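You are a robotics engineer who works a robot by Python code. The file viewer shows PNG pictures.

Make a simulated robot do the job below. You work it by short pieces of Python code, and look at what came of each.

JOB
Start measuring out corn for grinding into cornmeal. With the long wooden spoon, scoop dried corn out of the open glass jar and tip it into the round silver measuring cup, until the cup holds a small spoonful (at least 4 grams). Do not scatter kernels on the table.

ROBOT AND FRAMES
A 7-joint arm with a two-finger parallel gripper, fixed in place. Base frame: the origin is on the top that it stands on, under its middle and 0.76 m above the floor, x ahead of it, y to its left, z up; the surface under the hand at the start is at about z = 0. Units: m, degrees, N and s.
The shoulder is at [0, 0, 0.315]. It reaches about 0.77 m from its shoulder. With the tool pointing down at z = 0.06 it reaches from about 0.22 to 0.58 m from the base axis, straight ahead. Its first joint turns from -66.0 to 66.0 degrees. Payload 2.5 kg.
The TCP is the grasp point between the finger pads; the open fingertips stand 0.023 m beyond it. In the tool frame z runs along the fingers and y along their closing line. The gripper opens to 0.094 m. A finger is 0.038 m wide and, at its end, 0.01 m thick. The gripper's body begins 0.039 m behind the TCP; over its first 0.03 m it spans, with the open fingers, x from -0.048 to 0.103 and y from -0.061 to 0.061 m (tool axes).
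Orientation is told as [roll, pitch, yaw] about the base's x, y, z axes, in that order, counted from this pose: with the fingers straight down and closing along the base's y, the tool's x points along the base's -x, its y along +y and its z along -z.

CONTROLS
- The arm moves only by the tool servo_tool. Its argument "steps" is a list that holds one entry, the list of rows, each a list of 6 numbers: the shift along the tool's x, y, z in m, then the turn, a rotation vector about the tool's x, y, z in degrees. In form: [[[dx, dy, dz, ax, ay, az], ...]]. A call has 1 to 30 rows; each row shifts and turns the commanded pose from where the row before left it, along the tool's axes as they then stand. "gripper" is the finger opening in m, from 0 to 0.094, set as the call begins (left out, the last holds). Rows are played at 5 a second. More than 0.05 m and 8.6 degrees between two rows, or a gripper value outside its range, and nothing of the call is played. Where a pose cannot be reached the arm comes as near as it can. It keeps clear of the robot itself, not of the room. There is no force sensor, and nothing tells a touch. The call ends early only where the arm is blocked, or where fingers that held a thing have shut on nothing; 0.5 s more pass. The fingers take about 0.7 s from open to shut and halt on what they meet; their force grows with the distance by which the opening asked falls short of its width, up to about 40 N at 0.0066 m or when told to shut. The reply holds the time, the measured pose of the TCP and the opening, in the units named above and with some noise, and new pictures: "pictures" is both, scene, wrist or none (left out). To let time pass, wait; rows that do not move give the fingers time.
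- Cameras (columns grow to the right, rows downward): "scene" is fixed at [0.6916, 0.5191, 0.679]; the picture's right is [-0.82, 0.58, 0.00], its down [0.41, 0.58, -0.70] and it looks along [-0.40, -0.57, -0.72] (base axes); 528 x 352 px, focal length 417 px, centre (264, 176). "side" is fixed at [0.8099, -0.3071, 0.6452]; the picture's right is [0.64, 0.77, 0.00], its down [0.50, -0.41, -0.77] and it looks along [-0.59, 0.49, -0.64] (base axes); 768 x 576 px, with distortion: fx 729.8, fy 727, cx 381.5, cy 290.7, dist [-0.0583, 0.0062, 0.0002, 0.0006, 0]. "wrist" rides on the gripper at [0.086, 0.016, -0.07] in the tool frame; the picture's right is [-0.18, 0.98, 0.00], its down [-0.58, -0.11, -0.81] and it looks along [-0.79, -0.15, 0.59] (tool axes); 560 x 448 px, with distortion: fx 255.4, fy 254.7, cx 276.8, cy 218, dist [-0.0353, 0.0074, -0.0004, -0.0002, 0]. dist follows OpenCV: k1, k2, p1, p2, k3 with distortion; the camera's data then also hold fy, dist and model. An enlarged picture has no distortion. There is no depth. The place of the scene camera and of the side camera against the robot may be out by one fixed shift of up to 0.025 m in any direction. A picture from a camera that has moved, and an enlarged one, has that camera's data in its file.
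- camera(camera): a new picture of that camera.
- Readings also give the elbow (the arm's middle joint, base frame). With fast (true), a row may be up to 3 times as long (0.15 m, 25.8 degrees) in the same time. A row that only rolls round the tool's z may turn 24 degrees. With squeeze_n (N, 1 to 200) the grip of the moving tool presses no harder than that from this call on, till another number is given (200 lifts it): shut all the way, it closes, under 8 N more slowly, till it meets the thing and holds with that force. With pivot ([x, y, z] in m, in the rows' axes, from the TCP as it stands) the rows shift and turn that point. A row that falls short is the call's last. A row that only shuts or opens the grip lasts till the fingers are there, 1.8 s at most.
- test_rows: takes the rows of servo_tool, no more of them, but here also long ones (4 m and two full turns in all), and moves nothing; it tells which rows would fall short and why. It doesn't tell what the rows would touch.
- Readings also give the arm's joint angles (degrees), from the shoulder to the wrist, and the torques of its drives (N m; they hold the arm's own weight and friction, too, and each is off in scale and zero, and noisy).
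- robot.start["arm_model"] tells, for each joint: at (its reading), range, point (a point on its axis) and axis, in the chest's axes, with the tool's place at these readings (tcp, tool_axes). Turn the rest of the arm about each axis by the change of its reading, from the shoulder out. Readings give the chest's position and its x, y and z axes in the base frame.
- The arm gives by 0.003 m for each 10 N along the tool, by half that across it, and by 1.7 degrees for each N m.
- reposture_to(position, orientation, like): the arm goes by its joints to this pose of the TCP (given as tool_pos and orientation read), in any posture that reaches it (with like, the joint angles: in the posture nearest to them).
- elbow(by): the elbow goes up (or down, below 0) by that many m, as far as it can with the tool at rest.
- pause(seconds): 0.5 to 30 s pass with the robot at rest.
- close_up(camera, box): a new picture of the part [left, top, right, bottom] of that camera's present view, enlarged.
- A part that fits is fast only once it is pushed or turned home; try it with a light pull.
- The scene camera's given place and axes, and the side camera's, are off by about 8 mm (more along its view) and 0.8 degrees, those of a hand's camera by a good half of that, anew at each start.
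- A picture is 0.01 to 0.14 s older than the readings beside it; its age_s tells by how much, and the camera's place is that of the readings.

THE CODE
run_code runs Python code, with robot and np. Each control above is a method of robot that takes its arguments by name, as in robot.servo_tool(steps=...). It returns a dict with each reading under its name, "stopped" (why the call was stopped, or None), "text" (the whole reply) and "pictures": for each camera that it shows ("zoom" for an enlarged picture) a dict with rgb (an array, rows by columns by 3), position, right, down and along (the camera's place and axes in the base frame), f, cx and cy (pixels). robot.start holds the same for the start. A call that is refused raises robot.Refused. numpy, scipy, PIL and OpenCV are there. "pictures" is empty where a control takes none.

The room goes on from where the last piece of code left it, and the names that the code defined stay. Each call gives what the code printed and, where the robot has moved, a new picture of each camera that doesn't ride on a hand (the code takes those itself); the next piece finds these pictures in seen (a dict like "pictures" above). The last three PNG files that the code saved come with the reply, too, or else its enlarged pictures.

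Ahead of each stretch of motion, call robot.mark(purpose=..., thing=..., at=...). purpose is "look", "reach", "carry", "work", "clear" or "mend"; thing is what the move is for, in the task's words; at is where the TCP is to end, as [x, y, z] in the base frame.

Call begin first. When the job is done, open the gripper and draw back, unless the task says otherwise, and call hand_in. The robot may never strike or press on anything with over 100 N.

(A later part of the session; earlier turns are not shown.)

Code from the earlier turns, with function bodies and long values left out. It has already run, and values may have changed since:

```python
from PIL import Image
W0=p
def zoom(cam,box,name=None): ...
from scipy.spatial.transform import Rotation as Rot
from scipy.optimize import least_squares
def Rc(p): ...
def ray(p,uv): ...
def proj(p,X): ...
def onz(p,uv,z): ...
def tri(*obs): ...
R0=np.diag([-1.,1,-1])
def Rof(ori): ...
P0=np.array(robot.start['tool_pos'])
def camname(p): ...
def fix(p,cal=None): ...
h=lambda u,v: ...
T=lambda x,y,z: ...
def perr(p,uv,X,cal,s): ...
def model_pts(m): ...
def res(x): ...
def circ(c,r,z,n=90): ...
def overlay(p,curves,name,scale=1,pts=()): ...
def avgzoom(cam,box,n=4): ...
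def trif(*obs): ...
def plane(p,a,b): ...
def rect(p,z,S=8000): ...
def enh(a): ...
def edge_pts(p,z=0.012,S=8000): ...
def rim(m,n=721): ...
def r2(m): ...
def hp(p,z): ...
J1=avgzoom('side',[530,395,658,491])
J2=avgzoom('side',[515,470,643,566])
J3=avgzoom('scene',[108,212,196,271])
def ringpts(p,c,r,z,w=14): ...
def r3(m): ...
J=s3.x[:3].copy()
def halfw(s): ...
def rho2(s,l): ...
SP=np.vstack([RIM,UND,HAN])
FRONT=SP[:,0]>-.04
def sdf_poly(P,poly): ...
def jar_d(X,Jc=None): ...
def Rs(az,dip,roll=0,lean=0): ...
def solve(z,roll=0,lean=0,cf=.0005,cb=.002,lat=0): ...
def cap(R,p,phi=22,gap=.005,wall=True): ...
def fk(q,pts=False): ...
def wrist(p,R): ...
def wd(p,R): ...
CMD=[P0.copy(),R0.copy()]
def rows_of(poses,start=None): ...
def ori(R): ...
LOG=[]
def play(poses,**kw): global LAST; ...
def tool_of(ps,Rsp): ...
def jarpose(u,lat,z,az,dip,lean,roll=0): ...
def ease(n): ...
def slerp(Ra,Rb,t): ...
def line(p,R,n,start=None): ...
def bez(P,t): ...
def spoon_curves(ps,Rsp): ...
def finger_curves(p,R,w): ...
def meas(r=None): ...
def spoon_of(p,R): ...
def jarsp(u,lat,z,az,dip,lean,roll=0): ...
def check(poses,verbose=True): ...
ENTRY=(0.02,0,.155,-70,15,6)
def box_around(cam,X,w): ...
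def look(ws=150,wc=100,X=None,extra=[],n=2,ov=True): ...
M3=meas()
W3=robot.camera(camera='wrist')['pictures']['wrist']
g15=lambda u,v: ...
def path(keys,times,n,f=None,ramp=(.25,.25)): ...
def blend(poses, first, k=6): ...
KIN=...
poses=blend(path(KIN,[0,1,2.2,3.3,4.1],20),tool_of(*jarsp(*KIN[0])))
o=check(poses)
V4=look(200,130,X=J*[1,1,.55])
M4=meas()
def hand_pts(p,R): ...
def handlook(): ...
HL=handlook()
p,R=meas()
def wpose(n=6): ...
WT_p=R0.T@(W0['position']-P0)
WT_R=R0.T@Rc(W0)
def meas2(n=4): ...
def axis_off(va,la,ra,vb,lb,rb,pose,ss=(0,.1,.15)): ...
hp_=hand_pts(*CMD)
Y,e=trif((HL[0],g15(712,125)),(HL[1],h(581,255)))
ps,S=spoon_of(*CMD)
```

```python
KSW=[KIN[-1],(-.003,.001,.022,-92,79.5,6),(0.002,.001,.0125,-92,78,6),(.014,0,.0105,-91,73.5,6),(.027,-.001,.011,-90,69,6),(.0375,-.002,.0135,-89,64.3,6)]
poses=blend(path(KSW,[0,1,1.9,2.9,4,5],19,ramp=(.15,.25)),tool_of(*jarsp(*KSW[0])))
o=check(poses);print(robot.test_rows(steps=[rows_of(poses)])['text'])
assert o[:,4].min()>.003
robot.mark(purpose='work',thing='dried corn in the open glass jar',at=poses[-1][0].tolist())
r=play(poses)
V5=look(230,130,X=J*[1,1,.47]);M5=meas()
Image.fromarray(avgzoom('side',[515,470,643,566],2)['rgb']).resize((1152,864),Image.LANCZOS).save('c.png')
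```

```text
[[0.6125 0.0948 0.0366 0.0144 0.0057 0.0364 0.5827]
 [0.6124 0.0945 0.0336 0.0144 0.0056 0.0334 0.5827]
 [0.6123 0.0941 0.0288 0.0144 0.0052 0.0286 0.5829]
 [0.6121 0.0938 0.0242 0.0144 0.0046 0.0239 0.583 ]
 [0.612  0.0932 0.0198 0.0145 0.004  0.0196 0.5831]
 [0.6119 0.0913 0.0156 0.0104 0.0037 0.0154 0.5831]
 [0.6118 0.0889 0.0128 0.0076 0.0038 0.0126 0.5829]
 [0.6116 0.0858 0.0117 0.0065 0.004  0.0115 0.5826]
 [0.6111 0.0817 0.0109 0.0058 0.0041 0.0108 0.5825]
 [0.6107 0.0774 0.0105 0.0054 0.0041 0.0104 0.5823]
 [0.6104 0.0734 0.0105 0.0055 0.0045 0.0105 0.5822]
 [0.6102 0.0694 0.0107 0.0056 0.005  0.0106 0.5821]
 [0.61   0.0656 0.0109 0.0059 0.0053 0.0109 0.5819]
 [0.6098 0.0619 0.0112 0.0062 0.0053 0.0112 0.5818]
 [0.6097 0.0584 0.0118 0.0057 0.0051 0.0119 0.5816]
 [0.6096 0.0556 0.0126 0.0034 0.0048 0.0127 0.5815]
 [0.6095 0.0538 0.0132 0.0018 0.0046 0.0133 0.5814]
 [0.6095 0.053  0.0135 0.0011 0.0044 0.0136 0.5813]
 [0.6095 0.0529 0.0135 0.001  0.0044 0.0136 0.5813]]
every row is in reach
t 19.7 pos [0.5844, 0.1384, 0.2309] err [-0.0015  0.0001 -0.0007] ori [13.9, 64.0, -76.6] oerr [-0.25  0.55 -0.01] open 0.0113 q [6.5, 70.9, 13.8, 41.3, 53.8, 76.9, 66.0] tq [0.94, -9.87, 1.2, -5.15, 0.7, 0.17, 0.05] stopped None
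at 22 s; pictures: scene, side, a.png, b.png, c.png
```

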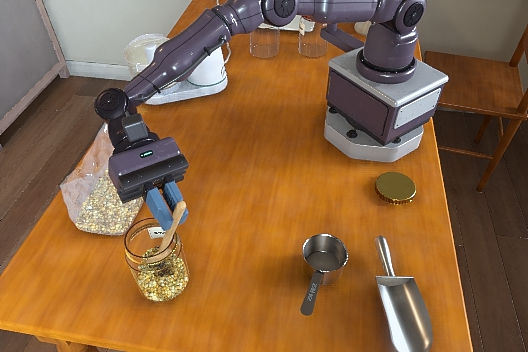

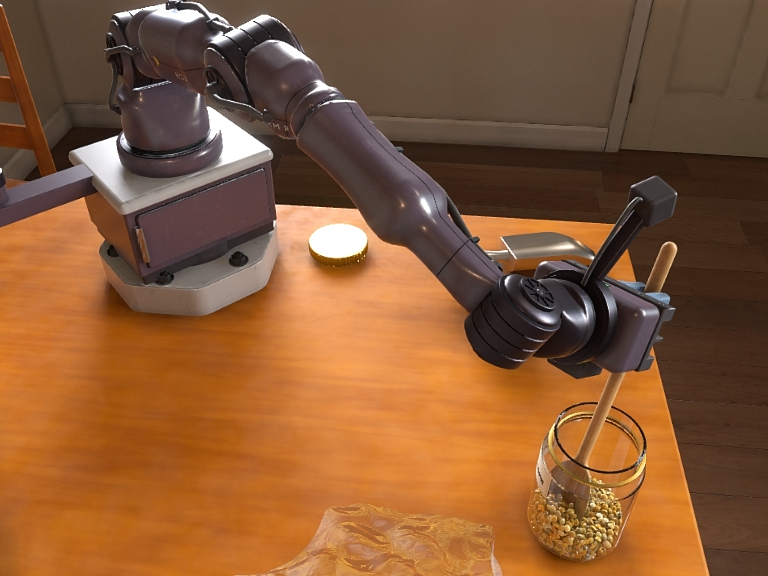

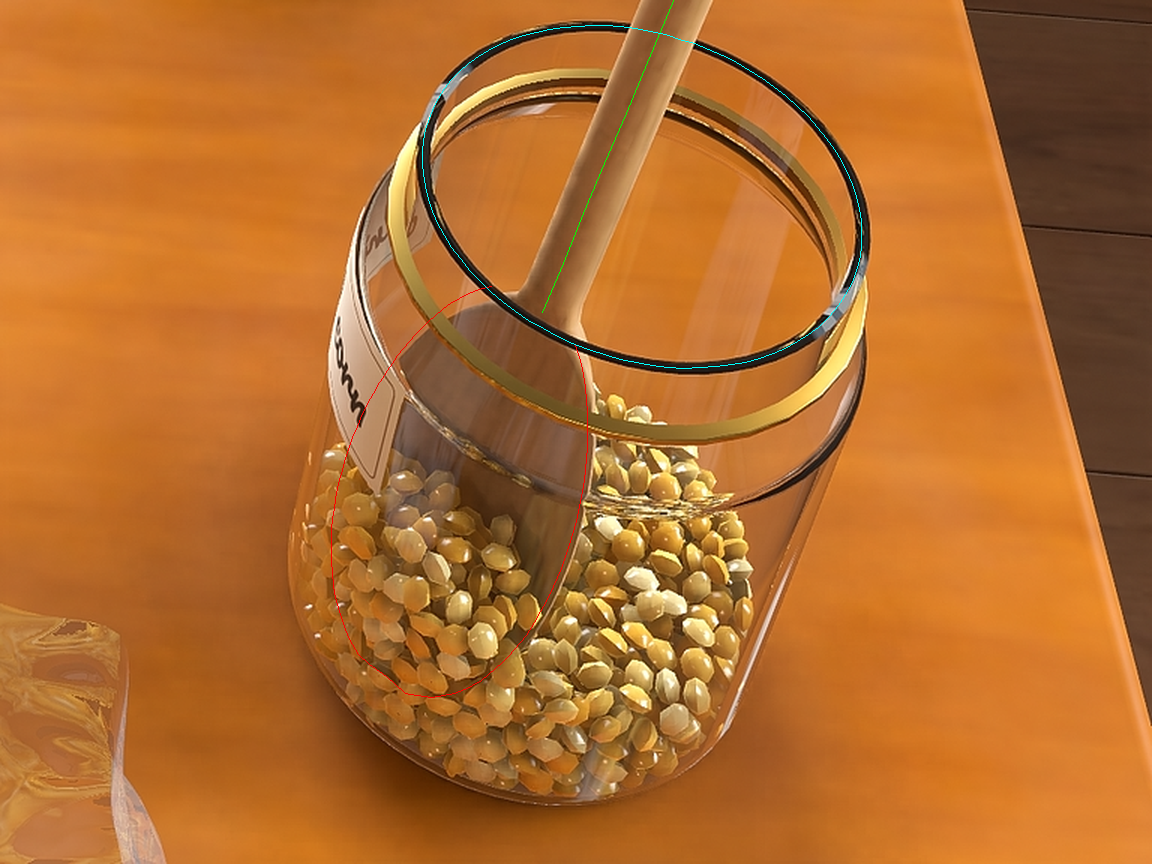

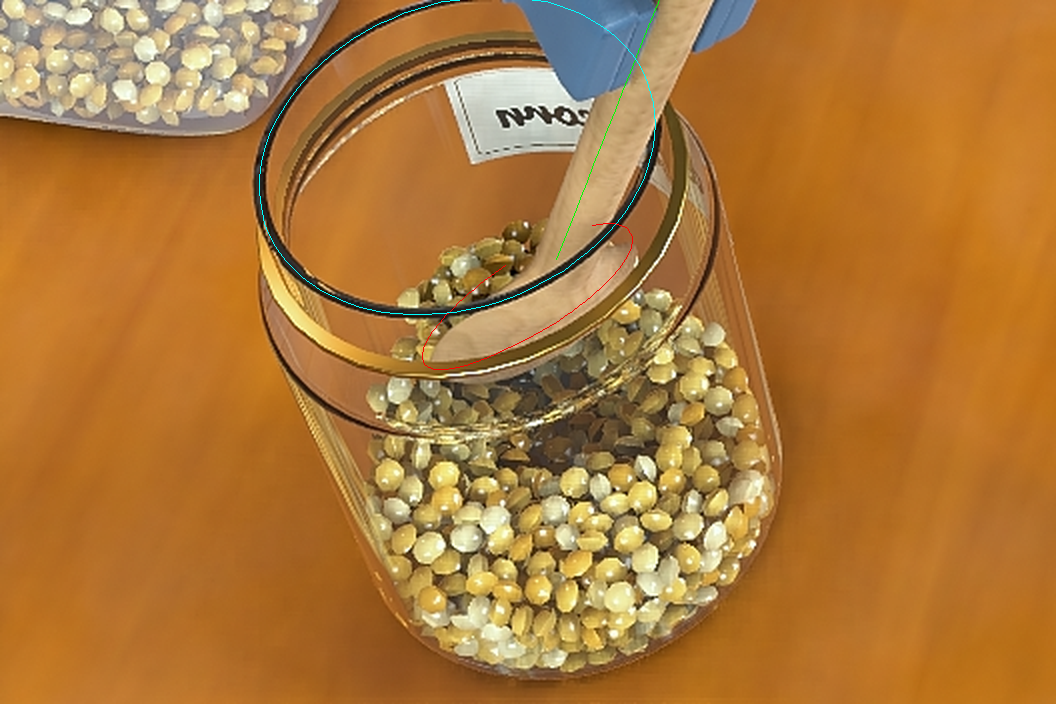

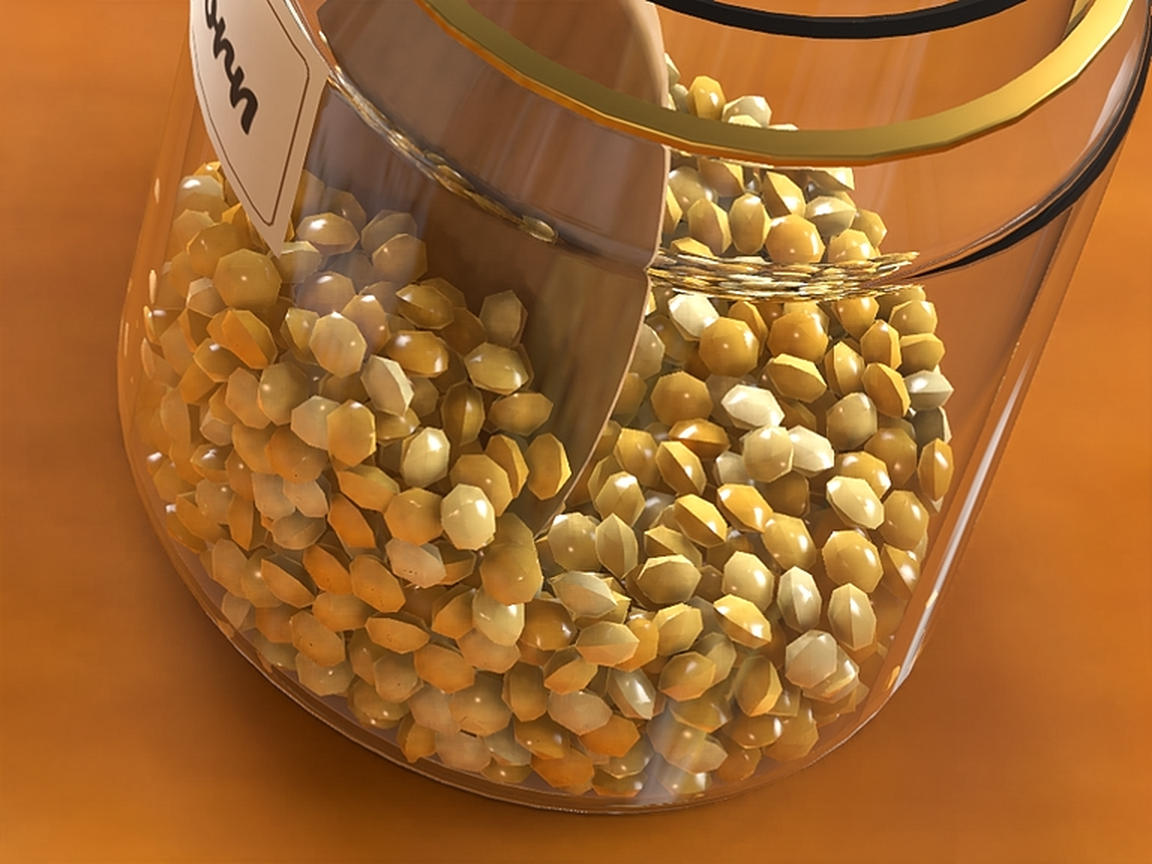

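```python
axis_off(V5[0],(g15(640,0),g15(528,278)),(g15(713,0),g15(588,290)),V5[1],(h(594,100),h(541,243)),(h(714,0),h(620,212)),CMD,ss=(0,.1,.15,.235))
print(meas2(1)[0]-CMD[0],np.degrees(Rot.from_matrix(CMD[1].T@meas2(1)[1]).as_rotvec()))
HL=handlook()
```

```text
0 [-0.0013  0.0046 -0.0024]
0.1 [-0.0017  0.0035 -0.0019]
0.15 [-0.0018  0.003  -0.0016]
0.235 [-0.0021  0.002  -0.0012]
[-0.0002  0.0008 -0.0001] [ 0.0125  0.3962 -0.0862]
at 29 s; pictures: a.png, b.png, c.png
```

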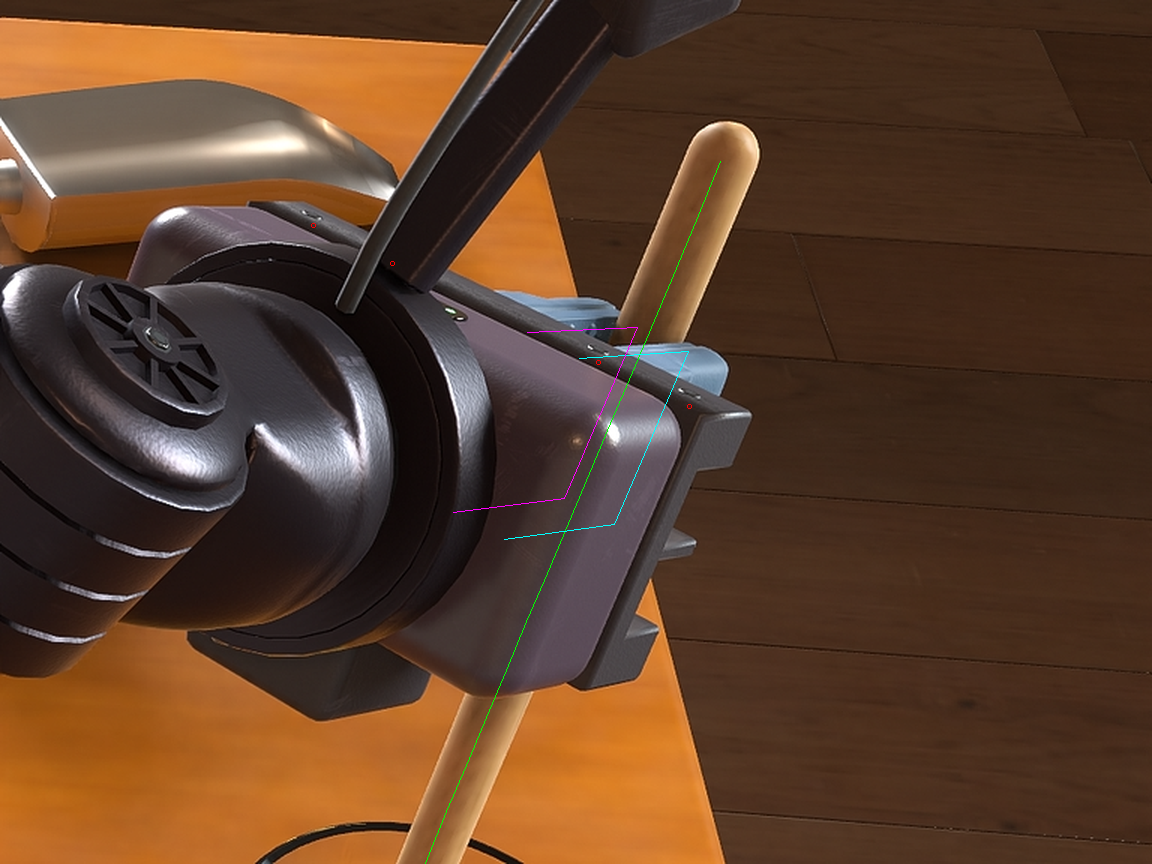

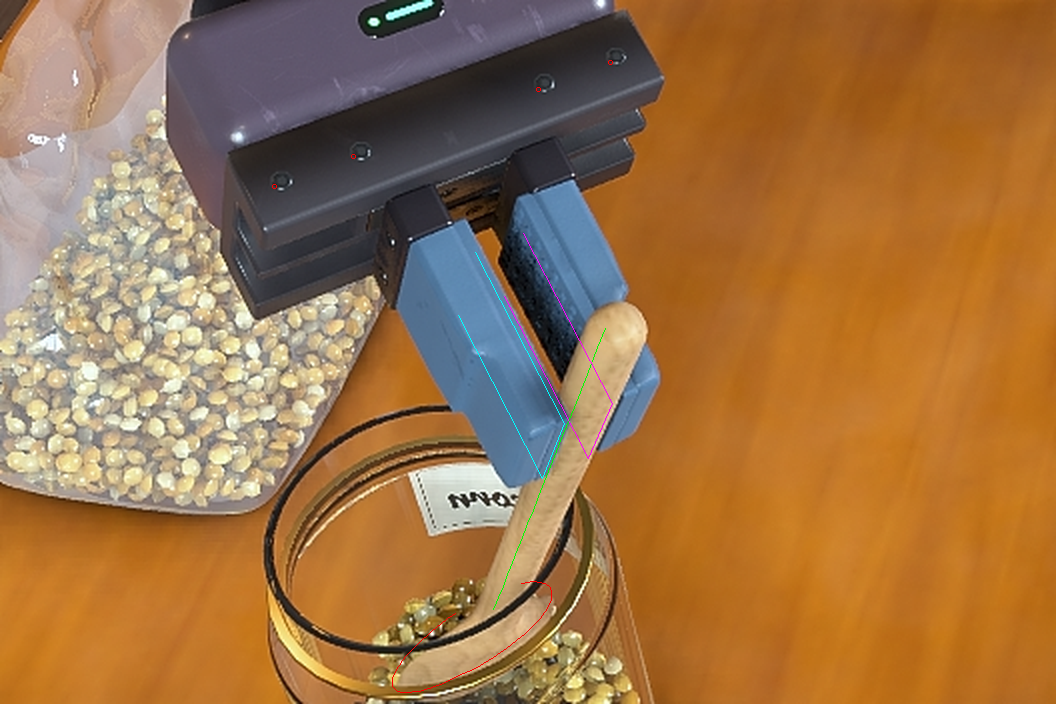

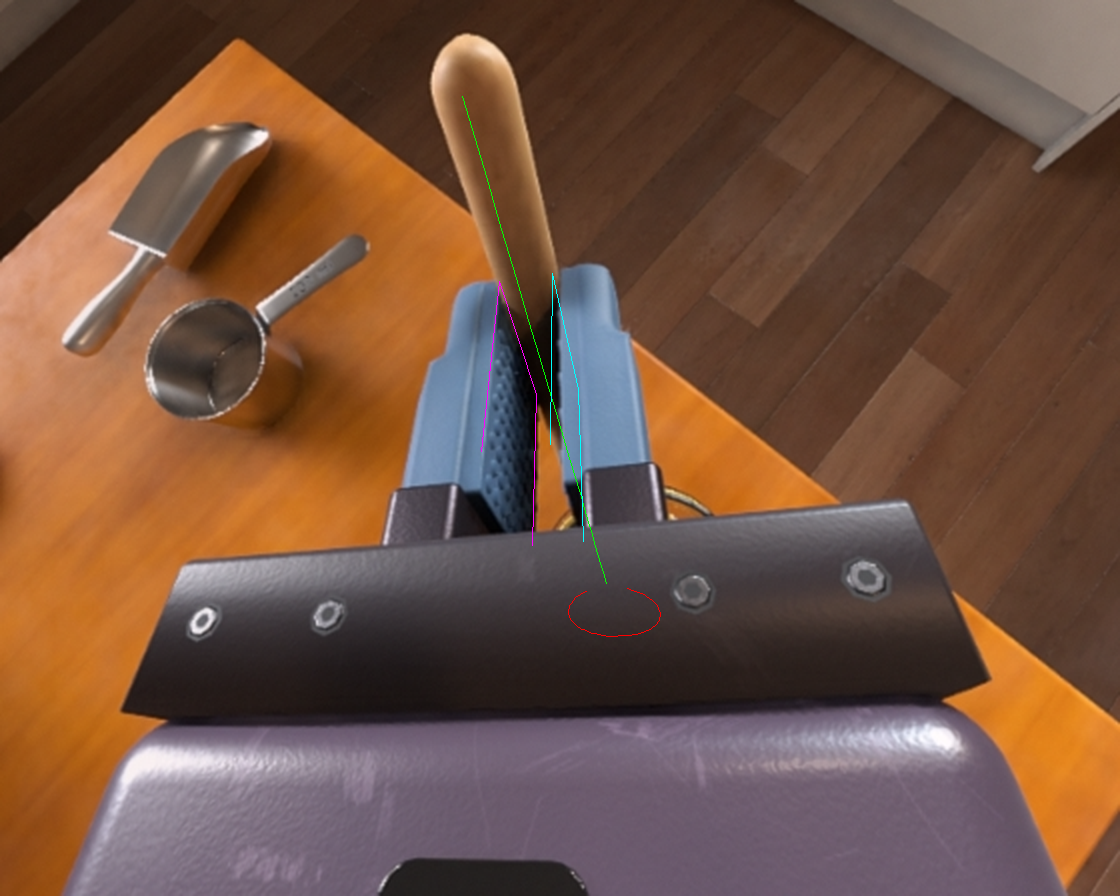

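```python
KUP=[KSW[-1],(.0398,-.001,.0165,-88,63.2,6),(.0418,-.0005,.022,-87,61.7,6),(.042,-.0005,.03,-86,59.8,6),(.0418,-.0005,.04,-85,57,6),(.0416,-.0005,.046,-84.3,55.2,6)]
poses=blend(path(KUP,[0,1,2,3,4,4.6],14,ramp=(.15,.3)),tool_of(*jarsp(*KUP[0])))
o=check(poses);print(robot.test_rows(steps=[rows_of(poses)])['text'])
robot.mark(purpose='work',thing='dried corn in the open glass jar',at=poses[-1][0].tolist())
r=play(poses)
V6=look(230,130,X=J*[1,1,.55]);M6=meas()
Image.fromarray(avgzoom('side',[505,440,633,536],2)['rgb']).resize((1152,864),Image.LANCZOS).save('c.png')
```

```text
[[ 0.6097  0.0527  0.0136  0.0008  0.0045  0.0138  0.5815]
 [ 0.6103  0.0519  0.0144  0.0002  0.0048  0.0146  0.5824]
 [ 0.611   0.051   0.0159 -0.0007  0.0048  0.016   0.5834]
 [ 0.6116  0.05    0.0176 -0.0016  0.0046  0.0178  0.5843]
 [ 0.6122  0.049   0.02   -0.0016  0.0044  0.0201  0.5851]
 [ 0.6126  0.0486  0.0227 -0.0016  0.0045  0.0228  0.5856]
 [ 0.613   0.0485  0.0259 -0.0015  0.0048  0.0261  0.5861]
 [ 0.6133  0.0485  0.0295 -0.0016  0.0051  0.0297  0.5864]
 [ 0.6136  0.0485  0.0336 -0.0016  0.0056  0.0338  0.5867]
 [ 0.6139  0.0487  0.0379 -0.0016  0.0063  0.0382  0.587 ]
 [ 0.6142  0.0488  0.0418 -0.0016  0.0065  0.0421  0.5873]
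 [ 0.6144  0.0489  0.0445 -0.0016  0.0063  0.0448  0.5875]
 [ 0.6145  0.049   0.0458 -0.0015  0.0063  0.0461  0.5876]
 [ 0.6145  0.049   0.046  -0.0015  0.0063  0.0463  0.5876]]
every row is in reach
t 35.3 pos [0.5818, 0.1652, 0.2483] err [-0.0005 -0.0005  0.0005] ori [10.5, 54.6, -75.7] oerr [-0.13  0.06 -0.08] open 0.0113 q [0.6, 69.1, 9.5, 36.4, 47.6, 78.6, 72.2] tq [0.41, -10.15, 1.2, -5.45, 0.87, 0.12, -0.03] stopped None
at 36 s; pictures: scene, side, a.png, b.png, c.png
```

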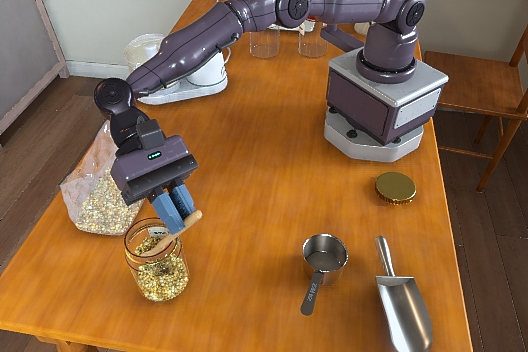

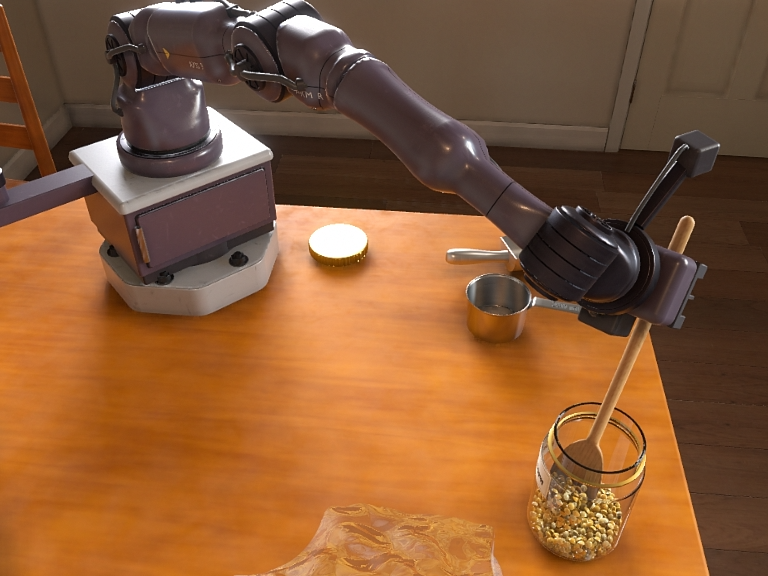

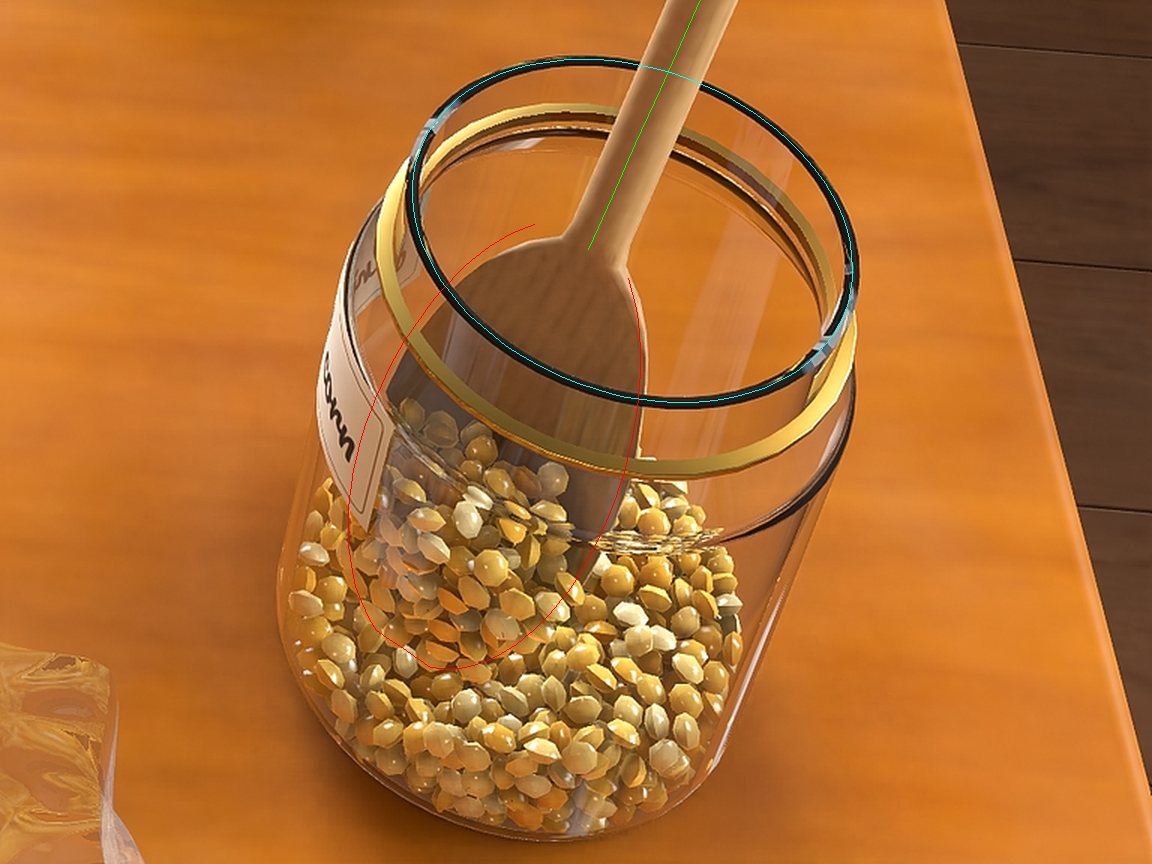

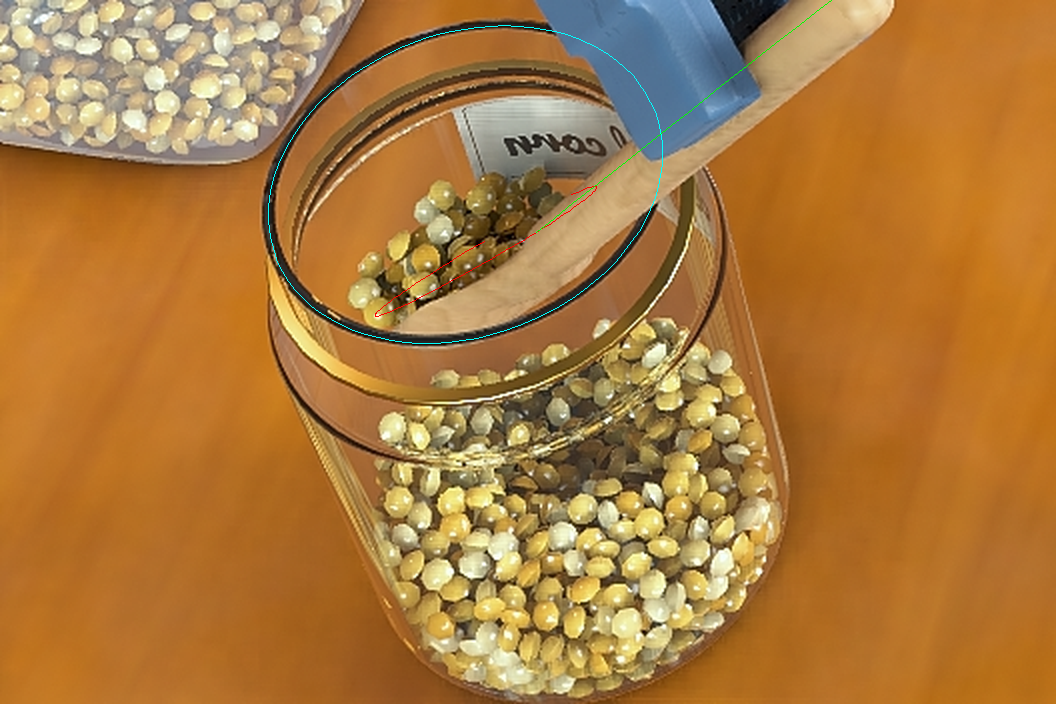

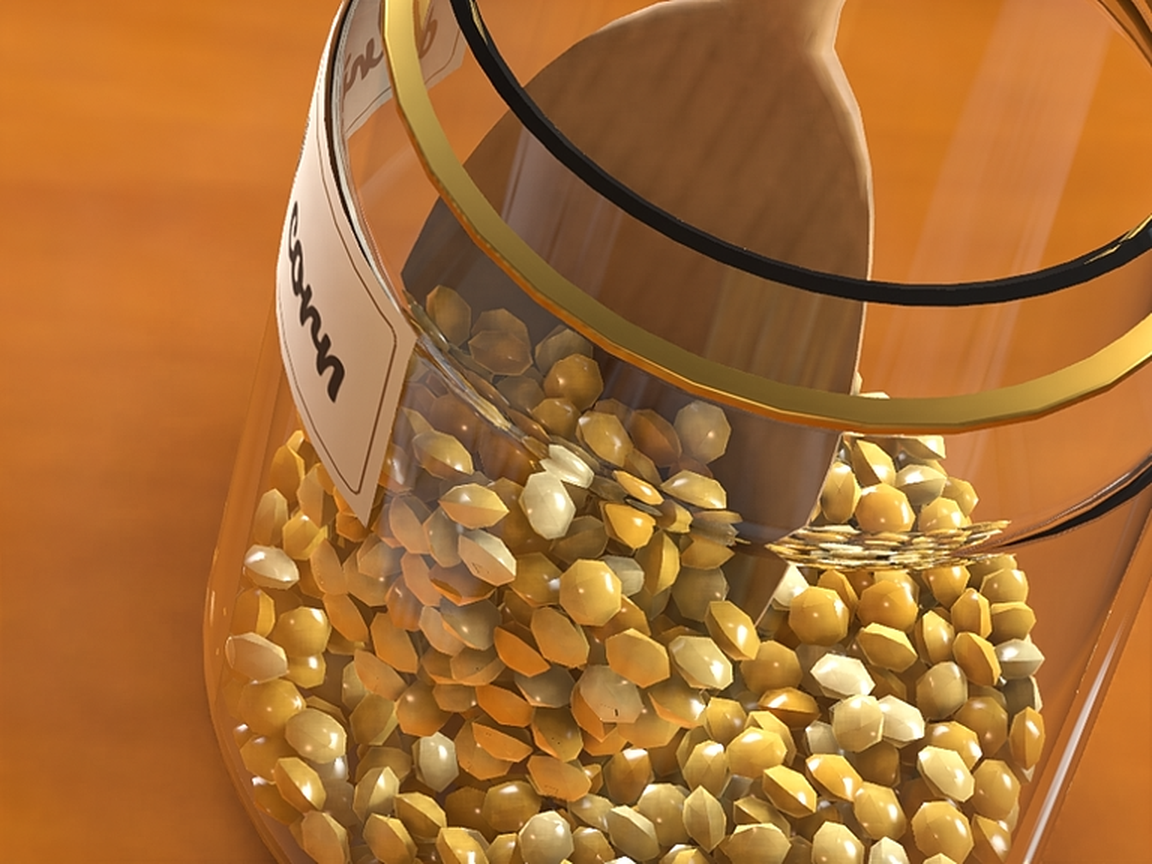

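```python
axis_off(V6[0],(g15(667,0),g15(572,222)),(g15(739,0),g15(635,235)),V6[1],(h(791,0),h(622,148)),(h(872,35),h(690,180)),CMD,ss=(0,.1,.15,.235))
KU2=[KUP[-1],(.0422,-.0005,.052,-83.5,53.1,6),(.0425,-.0005,.06,-82.3,50.2,6),(.0427,-.0005,.07,-80.6,46.1,6),(.0427,-.0005,.08,-78.7,41.4,6),(.0427,-.0005,.088,-77,37.2,5.8),(.0427,-.0005,.093,-76,34.4,5.6)]
poses=blend(path(KU2,[0,6,14,24,35,44,50],17,ramp=(.2,.3)),tool_of(*jarsp(*KU2[0])))
o=check(poses);print(robot.test_rows(steps=[rows_of(poses)])['text'])
robot.mark(purpose='work',thing='dried corn in the open glass jar',at=poses[-1][0].tolist())
r=play(poses)
V7=look(190,130,X=J*[1,1,.85]);M7=meas()
Image.fromarray(avgzoom('side',[515,415,643,511],2)['rgb']).resize((1152,864),Image.LANCZOS).save('c.png')
```

```text
0 [-0.0005  0.0045 -0.0032]
0.1 [-0.001   0.0031 -0.0023]
0.15 [-0.0013  0.0025 -0.0019]
0.235 [-0.0017  0.0013 -0.0012]
[[ 0.6145  0.0489  0.0463 -0.0015  0.0063  0.0466  0.5877]
 [ 0.6147  0.0487  0.0479 -0.0016  0.0063  0.0482  0.5878]
 [ 0.6151  0.0485  0.0511 -0.0015  0.0064  0.0514  0.5881]
 [ 0.6155  0.0483  0.055  -0.0016  0.0064  0.0553  0.5885]
 [ 0.6159  0.0482  0.059  -0.0016  0.0064  0.0593  0.5888]
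 [ 0.6164  0.0482  0.0629 -0.0016  0.0063  0.0632  0.5892]
 [ 0.6169  0.0482  0.0669 -0.0016  0.0062  0.0672  0.5895]
 [ 0.6174  0.0482  0.0707 -0.0016  0.0061  0.0711  0.5896]
 [ 0.6179  0.0483  0.0743 -0.0016  0.0059  0.0747  0.5898]
 [ 0.6184  0.0484  0.0778 -0.0015  0.0058  0.0782  0.5898]
 [ 0.6189  0.0485  0.0813 -0.0016  0.0056  0.0818  0.5898]
 [ 0.6195  0.0486  0.0849 -0.0016  0.0054  0.0853  0.59  ]
 [ 0.62    0.0487  0.0881 -0.0016  0.0053  0.0886  0.5903]
 [ 0.6204  0.0488  0.0906 -0.0016  0.0052  0.0911  0.5905]
 [ 0.6206  0.0488  0.0922 -0.0016  0.0052  0.0927  0.5907]
 [ 0.6207  0.0488  0.0929 -0.0015  0.0051  0.0933  0.5908]
 [ 0.6207  0.0489  0.093  -0.0015  0.0051  0.0934  0.5908]]
every row is in reach
t 39.6 pos [0.5625, 0.2229, 0.241] err [-0.0006 -0.0008  0.0014] ori [6.5, 34.3, -72.3] oerr [0.11 0.28 0.08] open 0.0113 q [-12.2, 66.7, 0.5, 33.7, 35.1, 77.9, 79.6] tq [0.99, -9.07, 0.54, -4.82, 0.09, -0.11, -0.19] stopped None
at 40 s; pictures: scene, side, a.png, b.png, c.png
```

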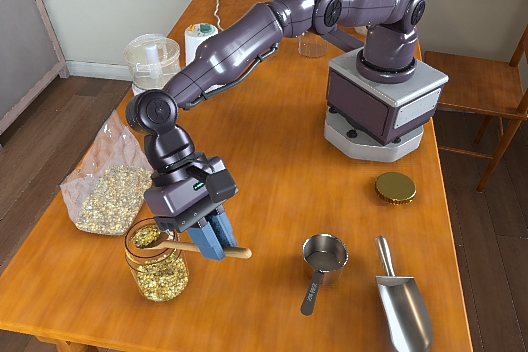

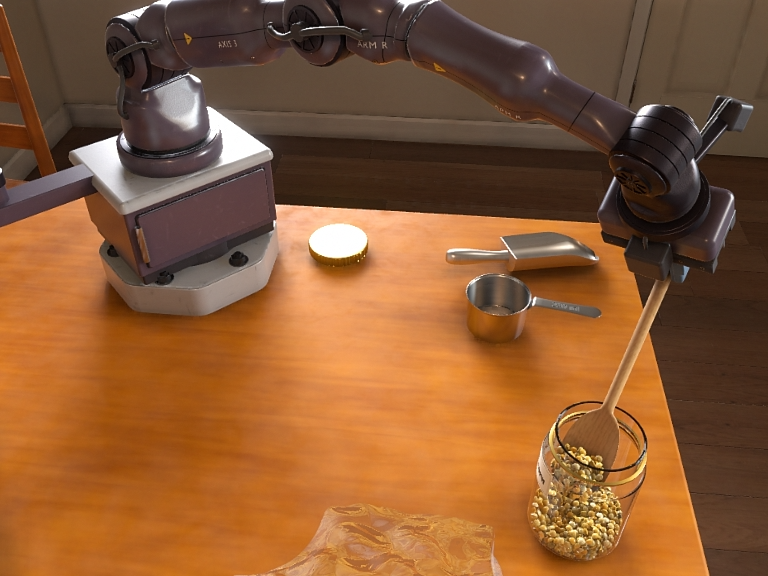

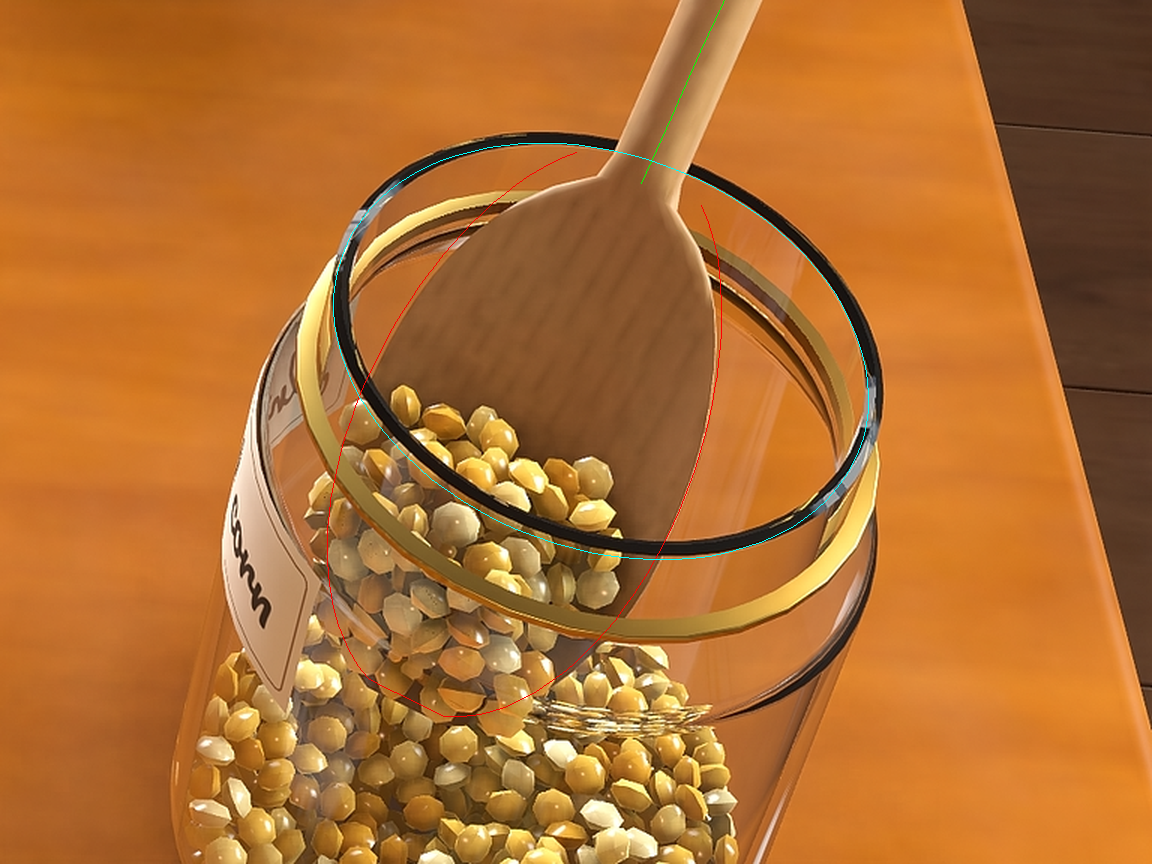

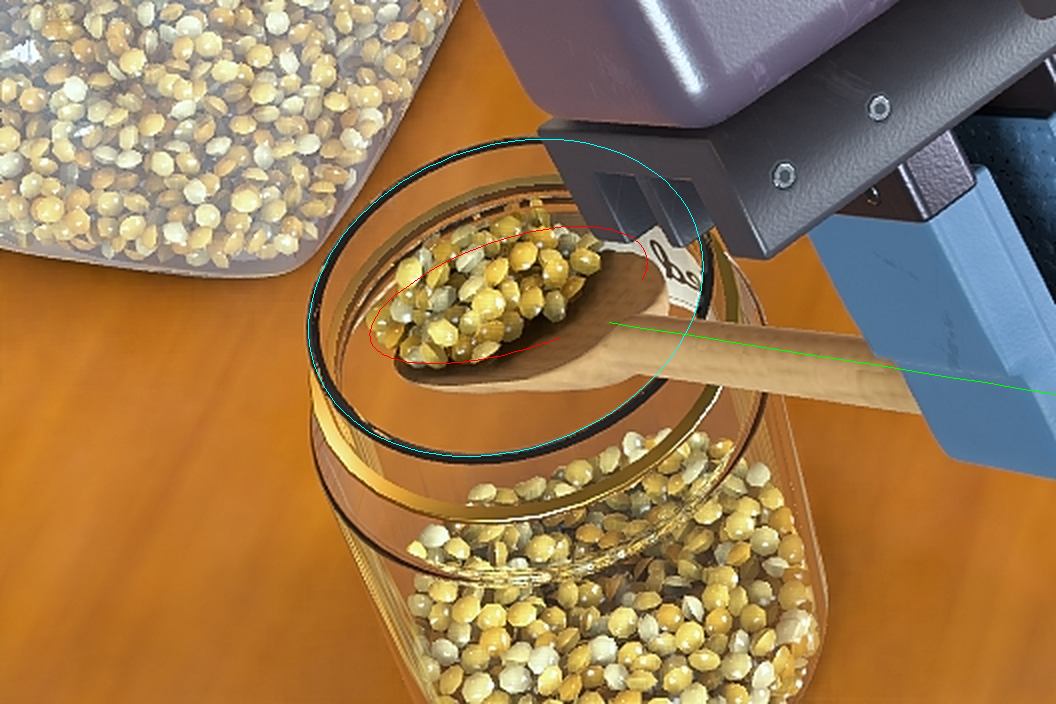

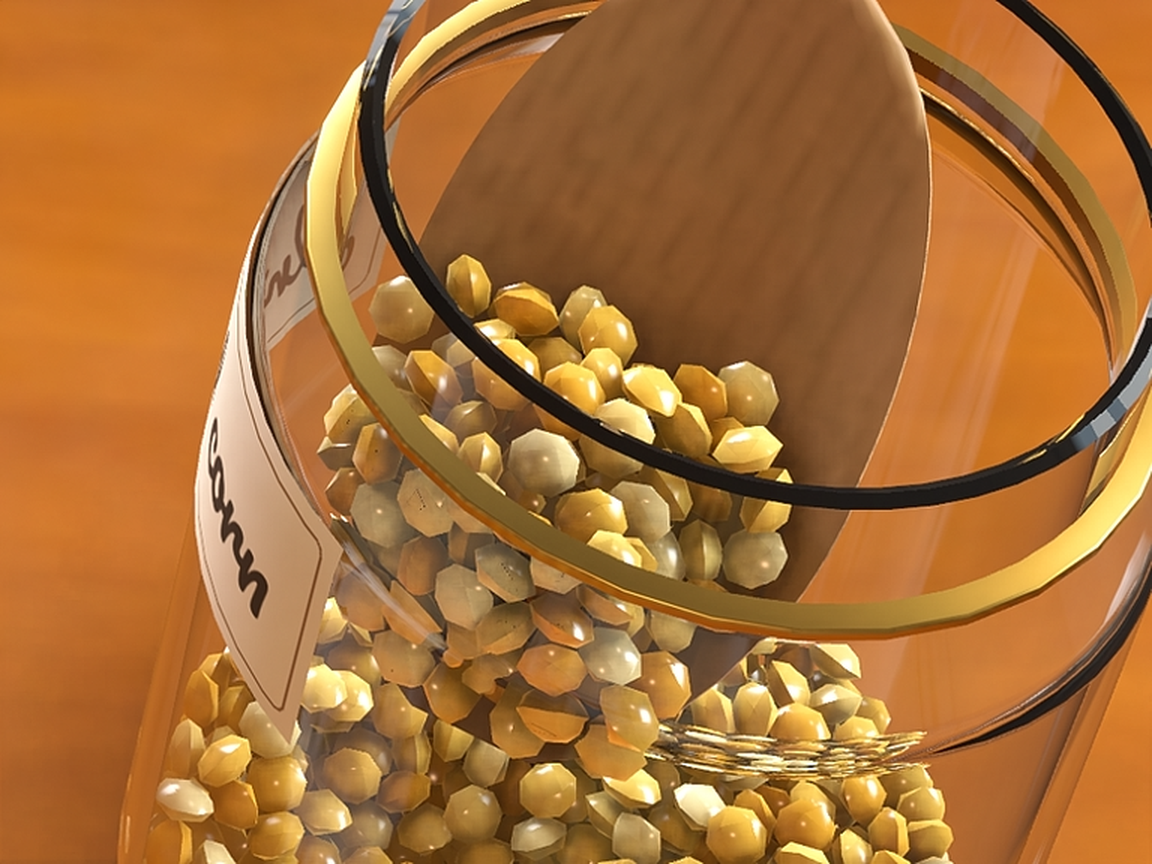

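```python
axis_off(V7[0],(g15(680,0),g15(614,150)),(g15(762,0),g15(688,175)),V7[1],(h(680,317),h(860,337)),(h(650,376),h(918,413)),CMD,ss=(0,.083,.15,.235))
def fit_jar(va,vb,J0=None,tilt=True):
    J0=J if J0 is None else J0
    obs=[(va,ringpts(va,J0,.0377,J0[2],12)),(vb,ringpts(vb,J0,.0377,J0[2],7))]
    def f(m):
        n=np.r_[m[3:5]*tilt,1];n=n/np.linalg.norm(n);out=[]
        for p,l in obs:
            q=fix(p)
            for uv in l:
                o,d=ray(q,uv);X=o+d*((m[:3]-o)@n)/(d@n);out.append((np.linalg.norm(X-m[:3])-.0377)*1e3)
        return np.array(out)
    s=least_squares(f,np.r_[J0,0,0],loss='cauchy',f_scale=.2,x_scale=[.001]*3+[.02]*2);return s.x[:3],np.degrees(s.x[3:]),np.median(np.abs(s.fun))
print('before',fit_jar(J1,J3),fit_jar(*V6));print('now',fit_jar(*V7))
HL=handlook()
JB=avgzoom('side',[515,470,643,566],2)
im=Image.new('RGB',(1536,576));im.paste(Image.fromarray(J2['rgb']),(0,0));im.paste(Image.fromarray(JB['rgb']),(768,0));im.save('a.png')
```

```text
0 [-0.0017  0.0032 -0.0053]
0.083 [-0.0022  0.002  -0.0037]
0.15 [-0.0026  0.001  -0.0025]
0.235 [-0.0031 -0.0003 -0.0009]
before (array([0.6109, 0.0904, 0.1339]), array([-0.183 ,  0.0636]), np.float64(0.07459922335858321)) (array([0.6109, 0.09  , 0.134 ]), array([-0.2157,  0.0423]), np.float64(0.06612568471785207))
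now (array([0.6106, 0.0917, 0.1344]), array([-0.5408,  0.7265]), np.float64(0.09147162953188764))
at 40 s; pictures: b.png, c.png, a.png
```

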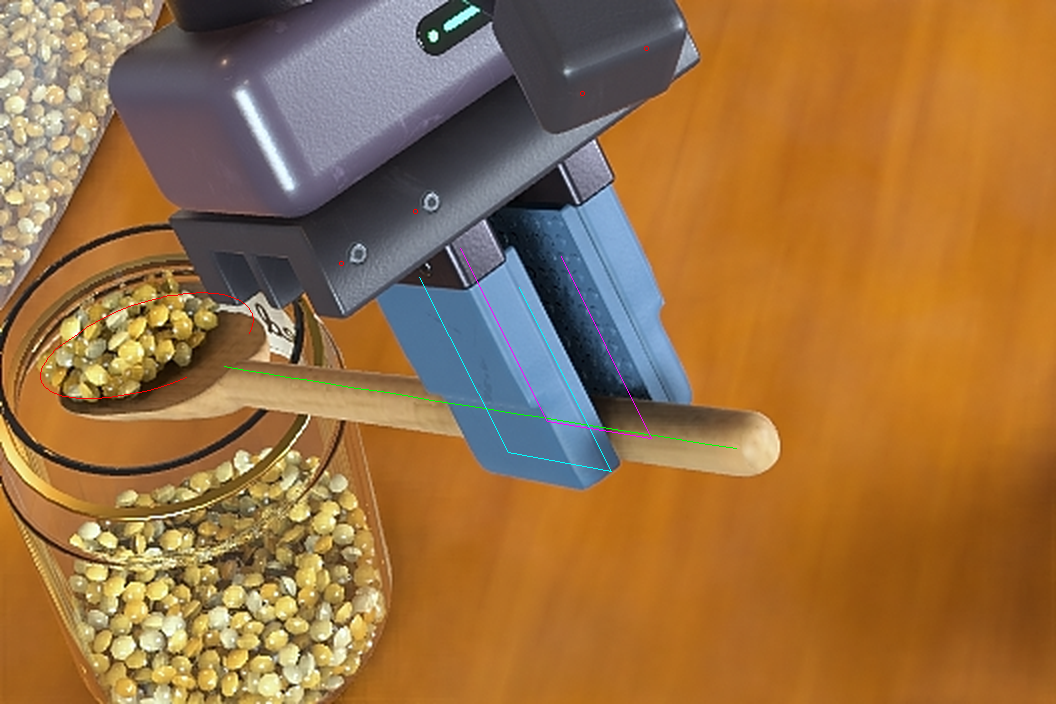

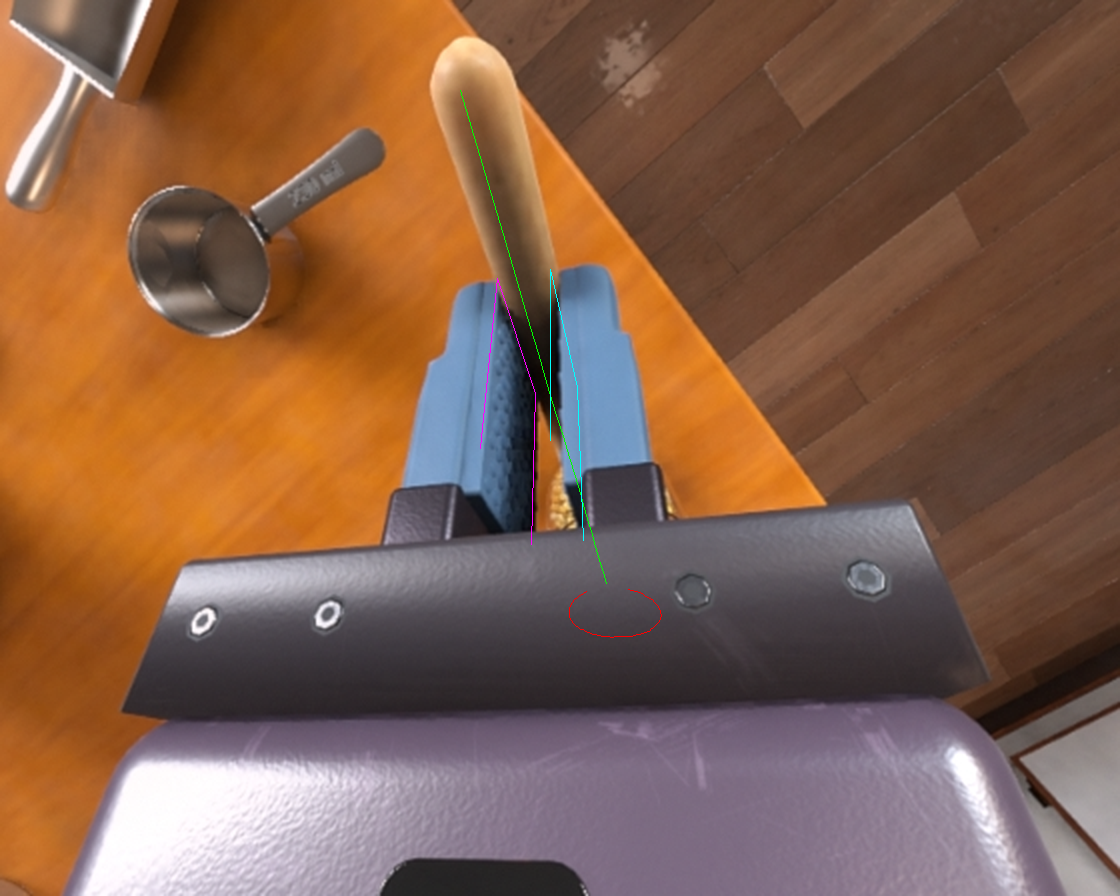

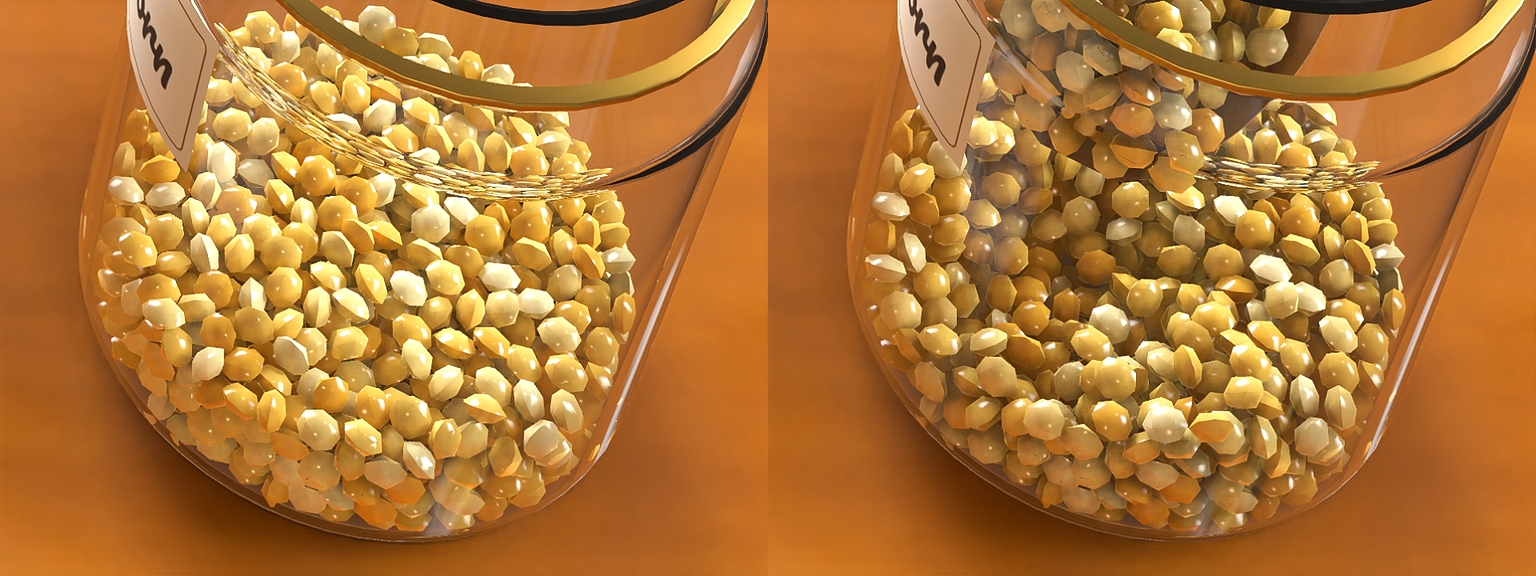

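```python
r=robot.pause(seconds=0.5);LAST=r
print(r['time'],np.array(r['tool_pos'])-CMD[0],np.degrees(Rot.from_matrix(CMD[1].T@Rof(r['orientation'])).as_rotvec()).round(2),r['joint angles'],r['joint torques'])
for l in LOG: print(l['joint angles'],l['joint torques'])
ps,S=spoon_of(*CMD)
print('neck',trif((V7[0],g15(640,190)),(V7[1],h(645,343)))[0]-(ps-S[:,0]*.083))
def adj(ps,S,o0,o1,s1=.235,along=0):
    a=ps+o0;b=ps-S[:,0]*s1+o1;x=(a-b)/np.linalg.norm(a-b);v=np.cross(S[:,0],x);return a+x*along,Rot.from_rotvec(v).as_matrix()@S
pa,Sa=adj(ps,S,np.array([-.0017,.0032,-.0053]),np.array([-.0031,-.0003,-.0009]),along=-.0015)
Jn=np.array([.6106,.0917,.1344])
X=SP@Sa.T+pa-[0,0,.0005];d=jar_d(X,Jn);print(pa,d[FRONT].min(),d[~FRONT].min(),SP[~FRONT][d[~FRONT].argmin()])
va=avgzoom('side',[530,395,658,491],3);vb=avgzoom('scene',[112,212,200,271],3)
print(fit_jar(va,vb,Jn))
cs=spoon_curves(pa,Sa)+[circ(Jn,.0364,Jn[2]),circ(Jn,.0364,.113),circ(Jn,.0423,.101)]
overlay(va,cs,'a.png',1.5);overlay(vb,cs,'b.png',2.5)
```

```text
40.5 [-0.0008 -0.0003  0.0011] [0.21 0.18 0.07] [-12.3, 66.7, 0.4, 33.6, 34.9, 78.0, 79.8] [1.79, -8.59, 0.08, -5.09, -0.03, -0.02, -0.13]
[-25.4, 53.4, -20.3, 104.3, 31.9, 23.1, 103.1] [-0.12, -6.79, -0.94, -2.97, 0.11, 0.0, -0.02]
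[-23.3, 57.6, -18.4, 101.8, 32.9, 21.1, 101.9] [0.81, -7.2, -0.32, -2.32, 0.13, -0.07, -0.11]
[-23.6, 57.6, -18.5, 102.1, 32.9, 20.5, 102.0] [0.41, -7.02, -0.6, -2.47, 0.06, -0.06, -0.06]
[-26.2, 63.5, -9.4, 37.7, 24.0, 73.8, 86.0] [0.59, -9.91, 0.55, -5.83, 0.38, -0.08, -0.07]
[11.0, 72.5, 19.8, 39.6, 61.1, 81.4, 65.2] [0.2, -9.48, 1.95, -5.52, 1.19, 0.36, -0.05]
[6.5, 70.9, 13.8, 41.3, 53.8, 76.9, 66.0] [0.94, -9.87, 1.2, -5.15, 0.7, 0.17, 0.05]
[0.6, 69.1, 9.5, 36.4, 47.6, 78.6, 72.2] [0.41, -10.15, 1.2, -5.45, 0.87, 0.12, -0.03]
[-12.2, 66.7, 0.5, 33.7, 35.1, 77.9, 79.6] [0.99, -9.07, 0.54, -4.82, 0.09, -0.11, -0.19]
neck [-0.0041  0.0037 -0.0053]
[0.6186 0.0532 0.0886] 0.0003484166024045679 0.0009828433942352791 [-0.088  -0.     -0.0055]
(array([0.6104, 0.0919, 0.1344]), array([-0.5983,  0.9172]), np.float64(0.09153353237622425))
at 41 s; pictures: scene, side, a.png, b.png
```

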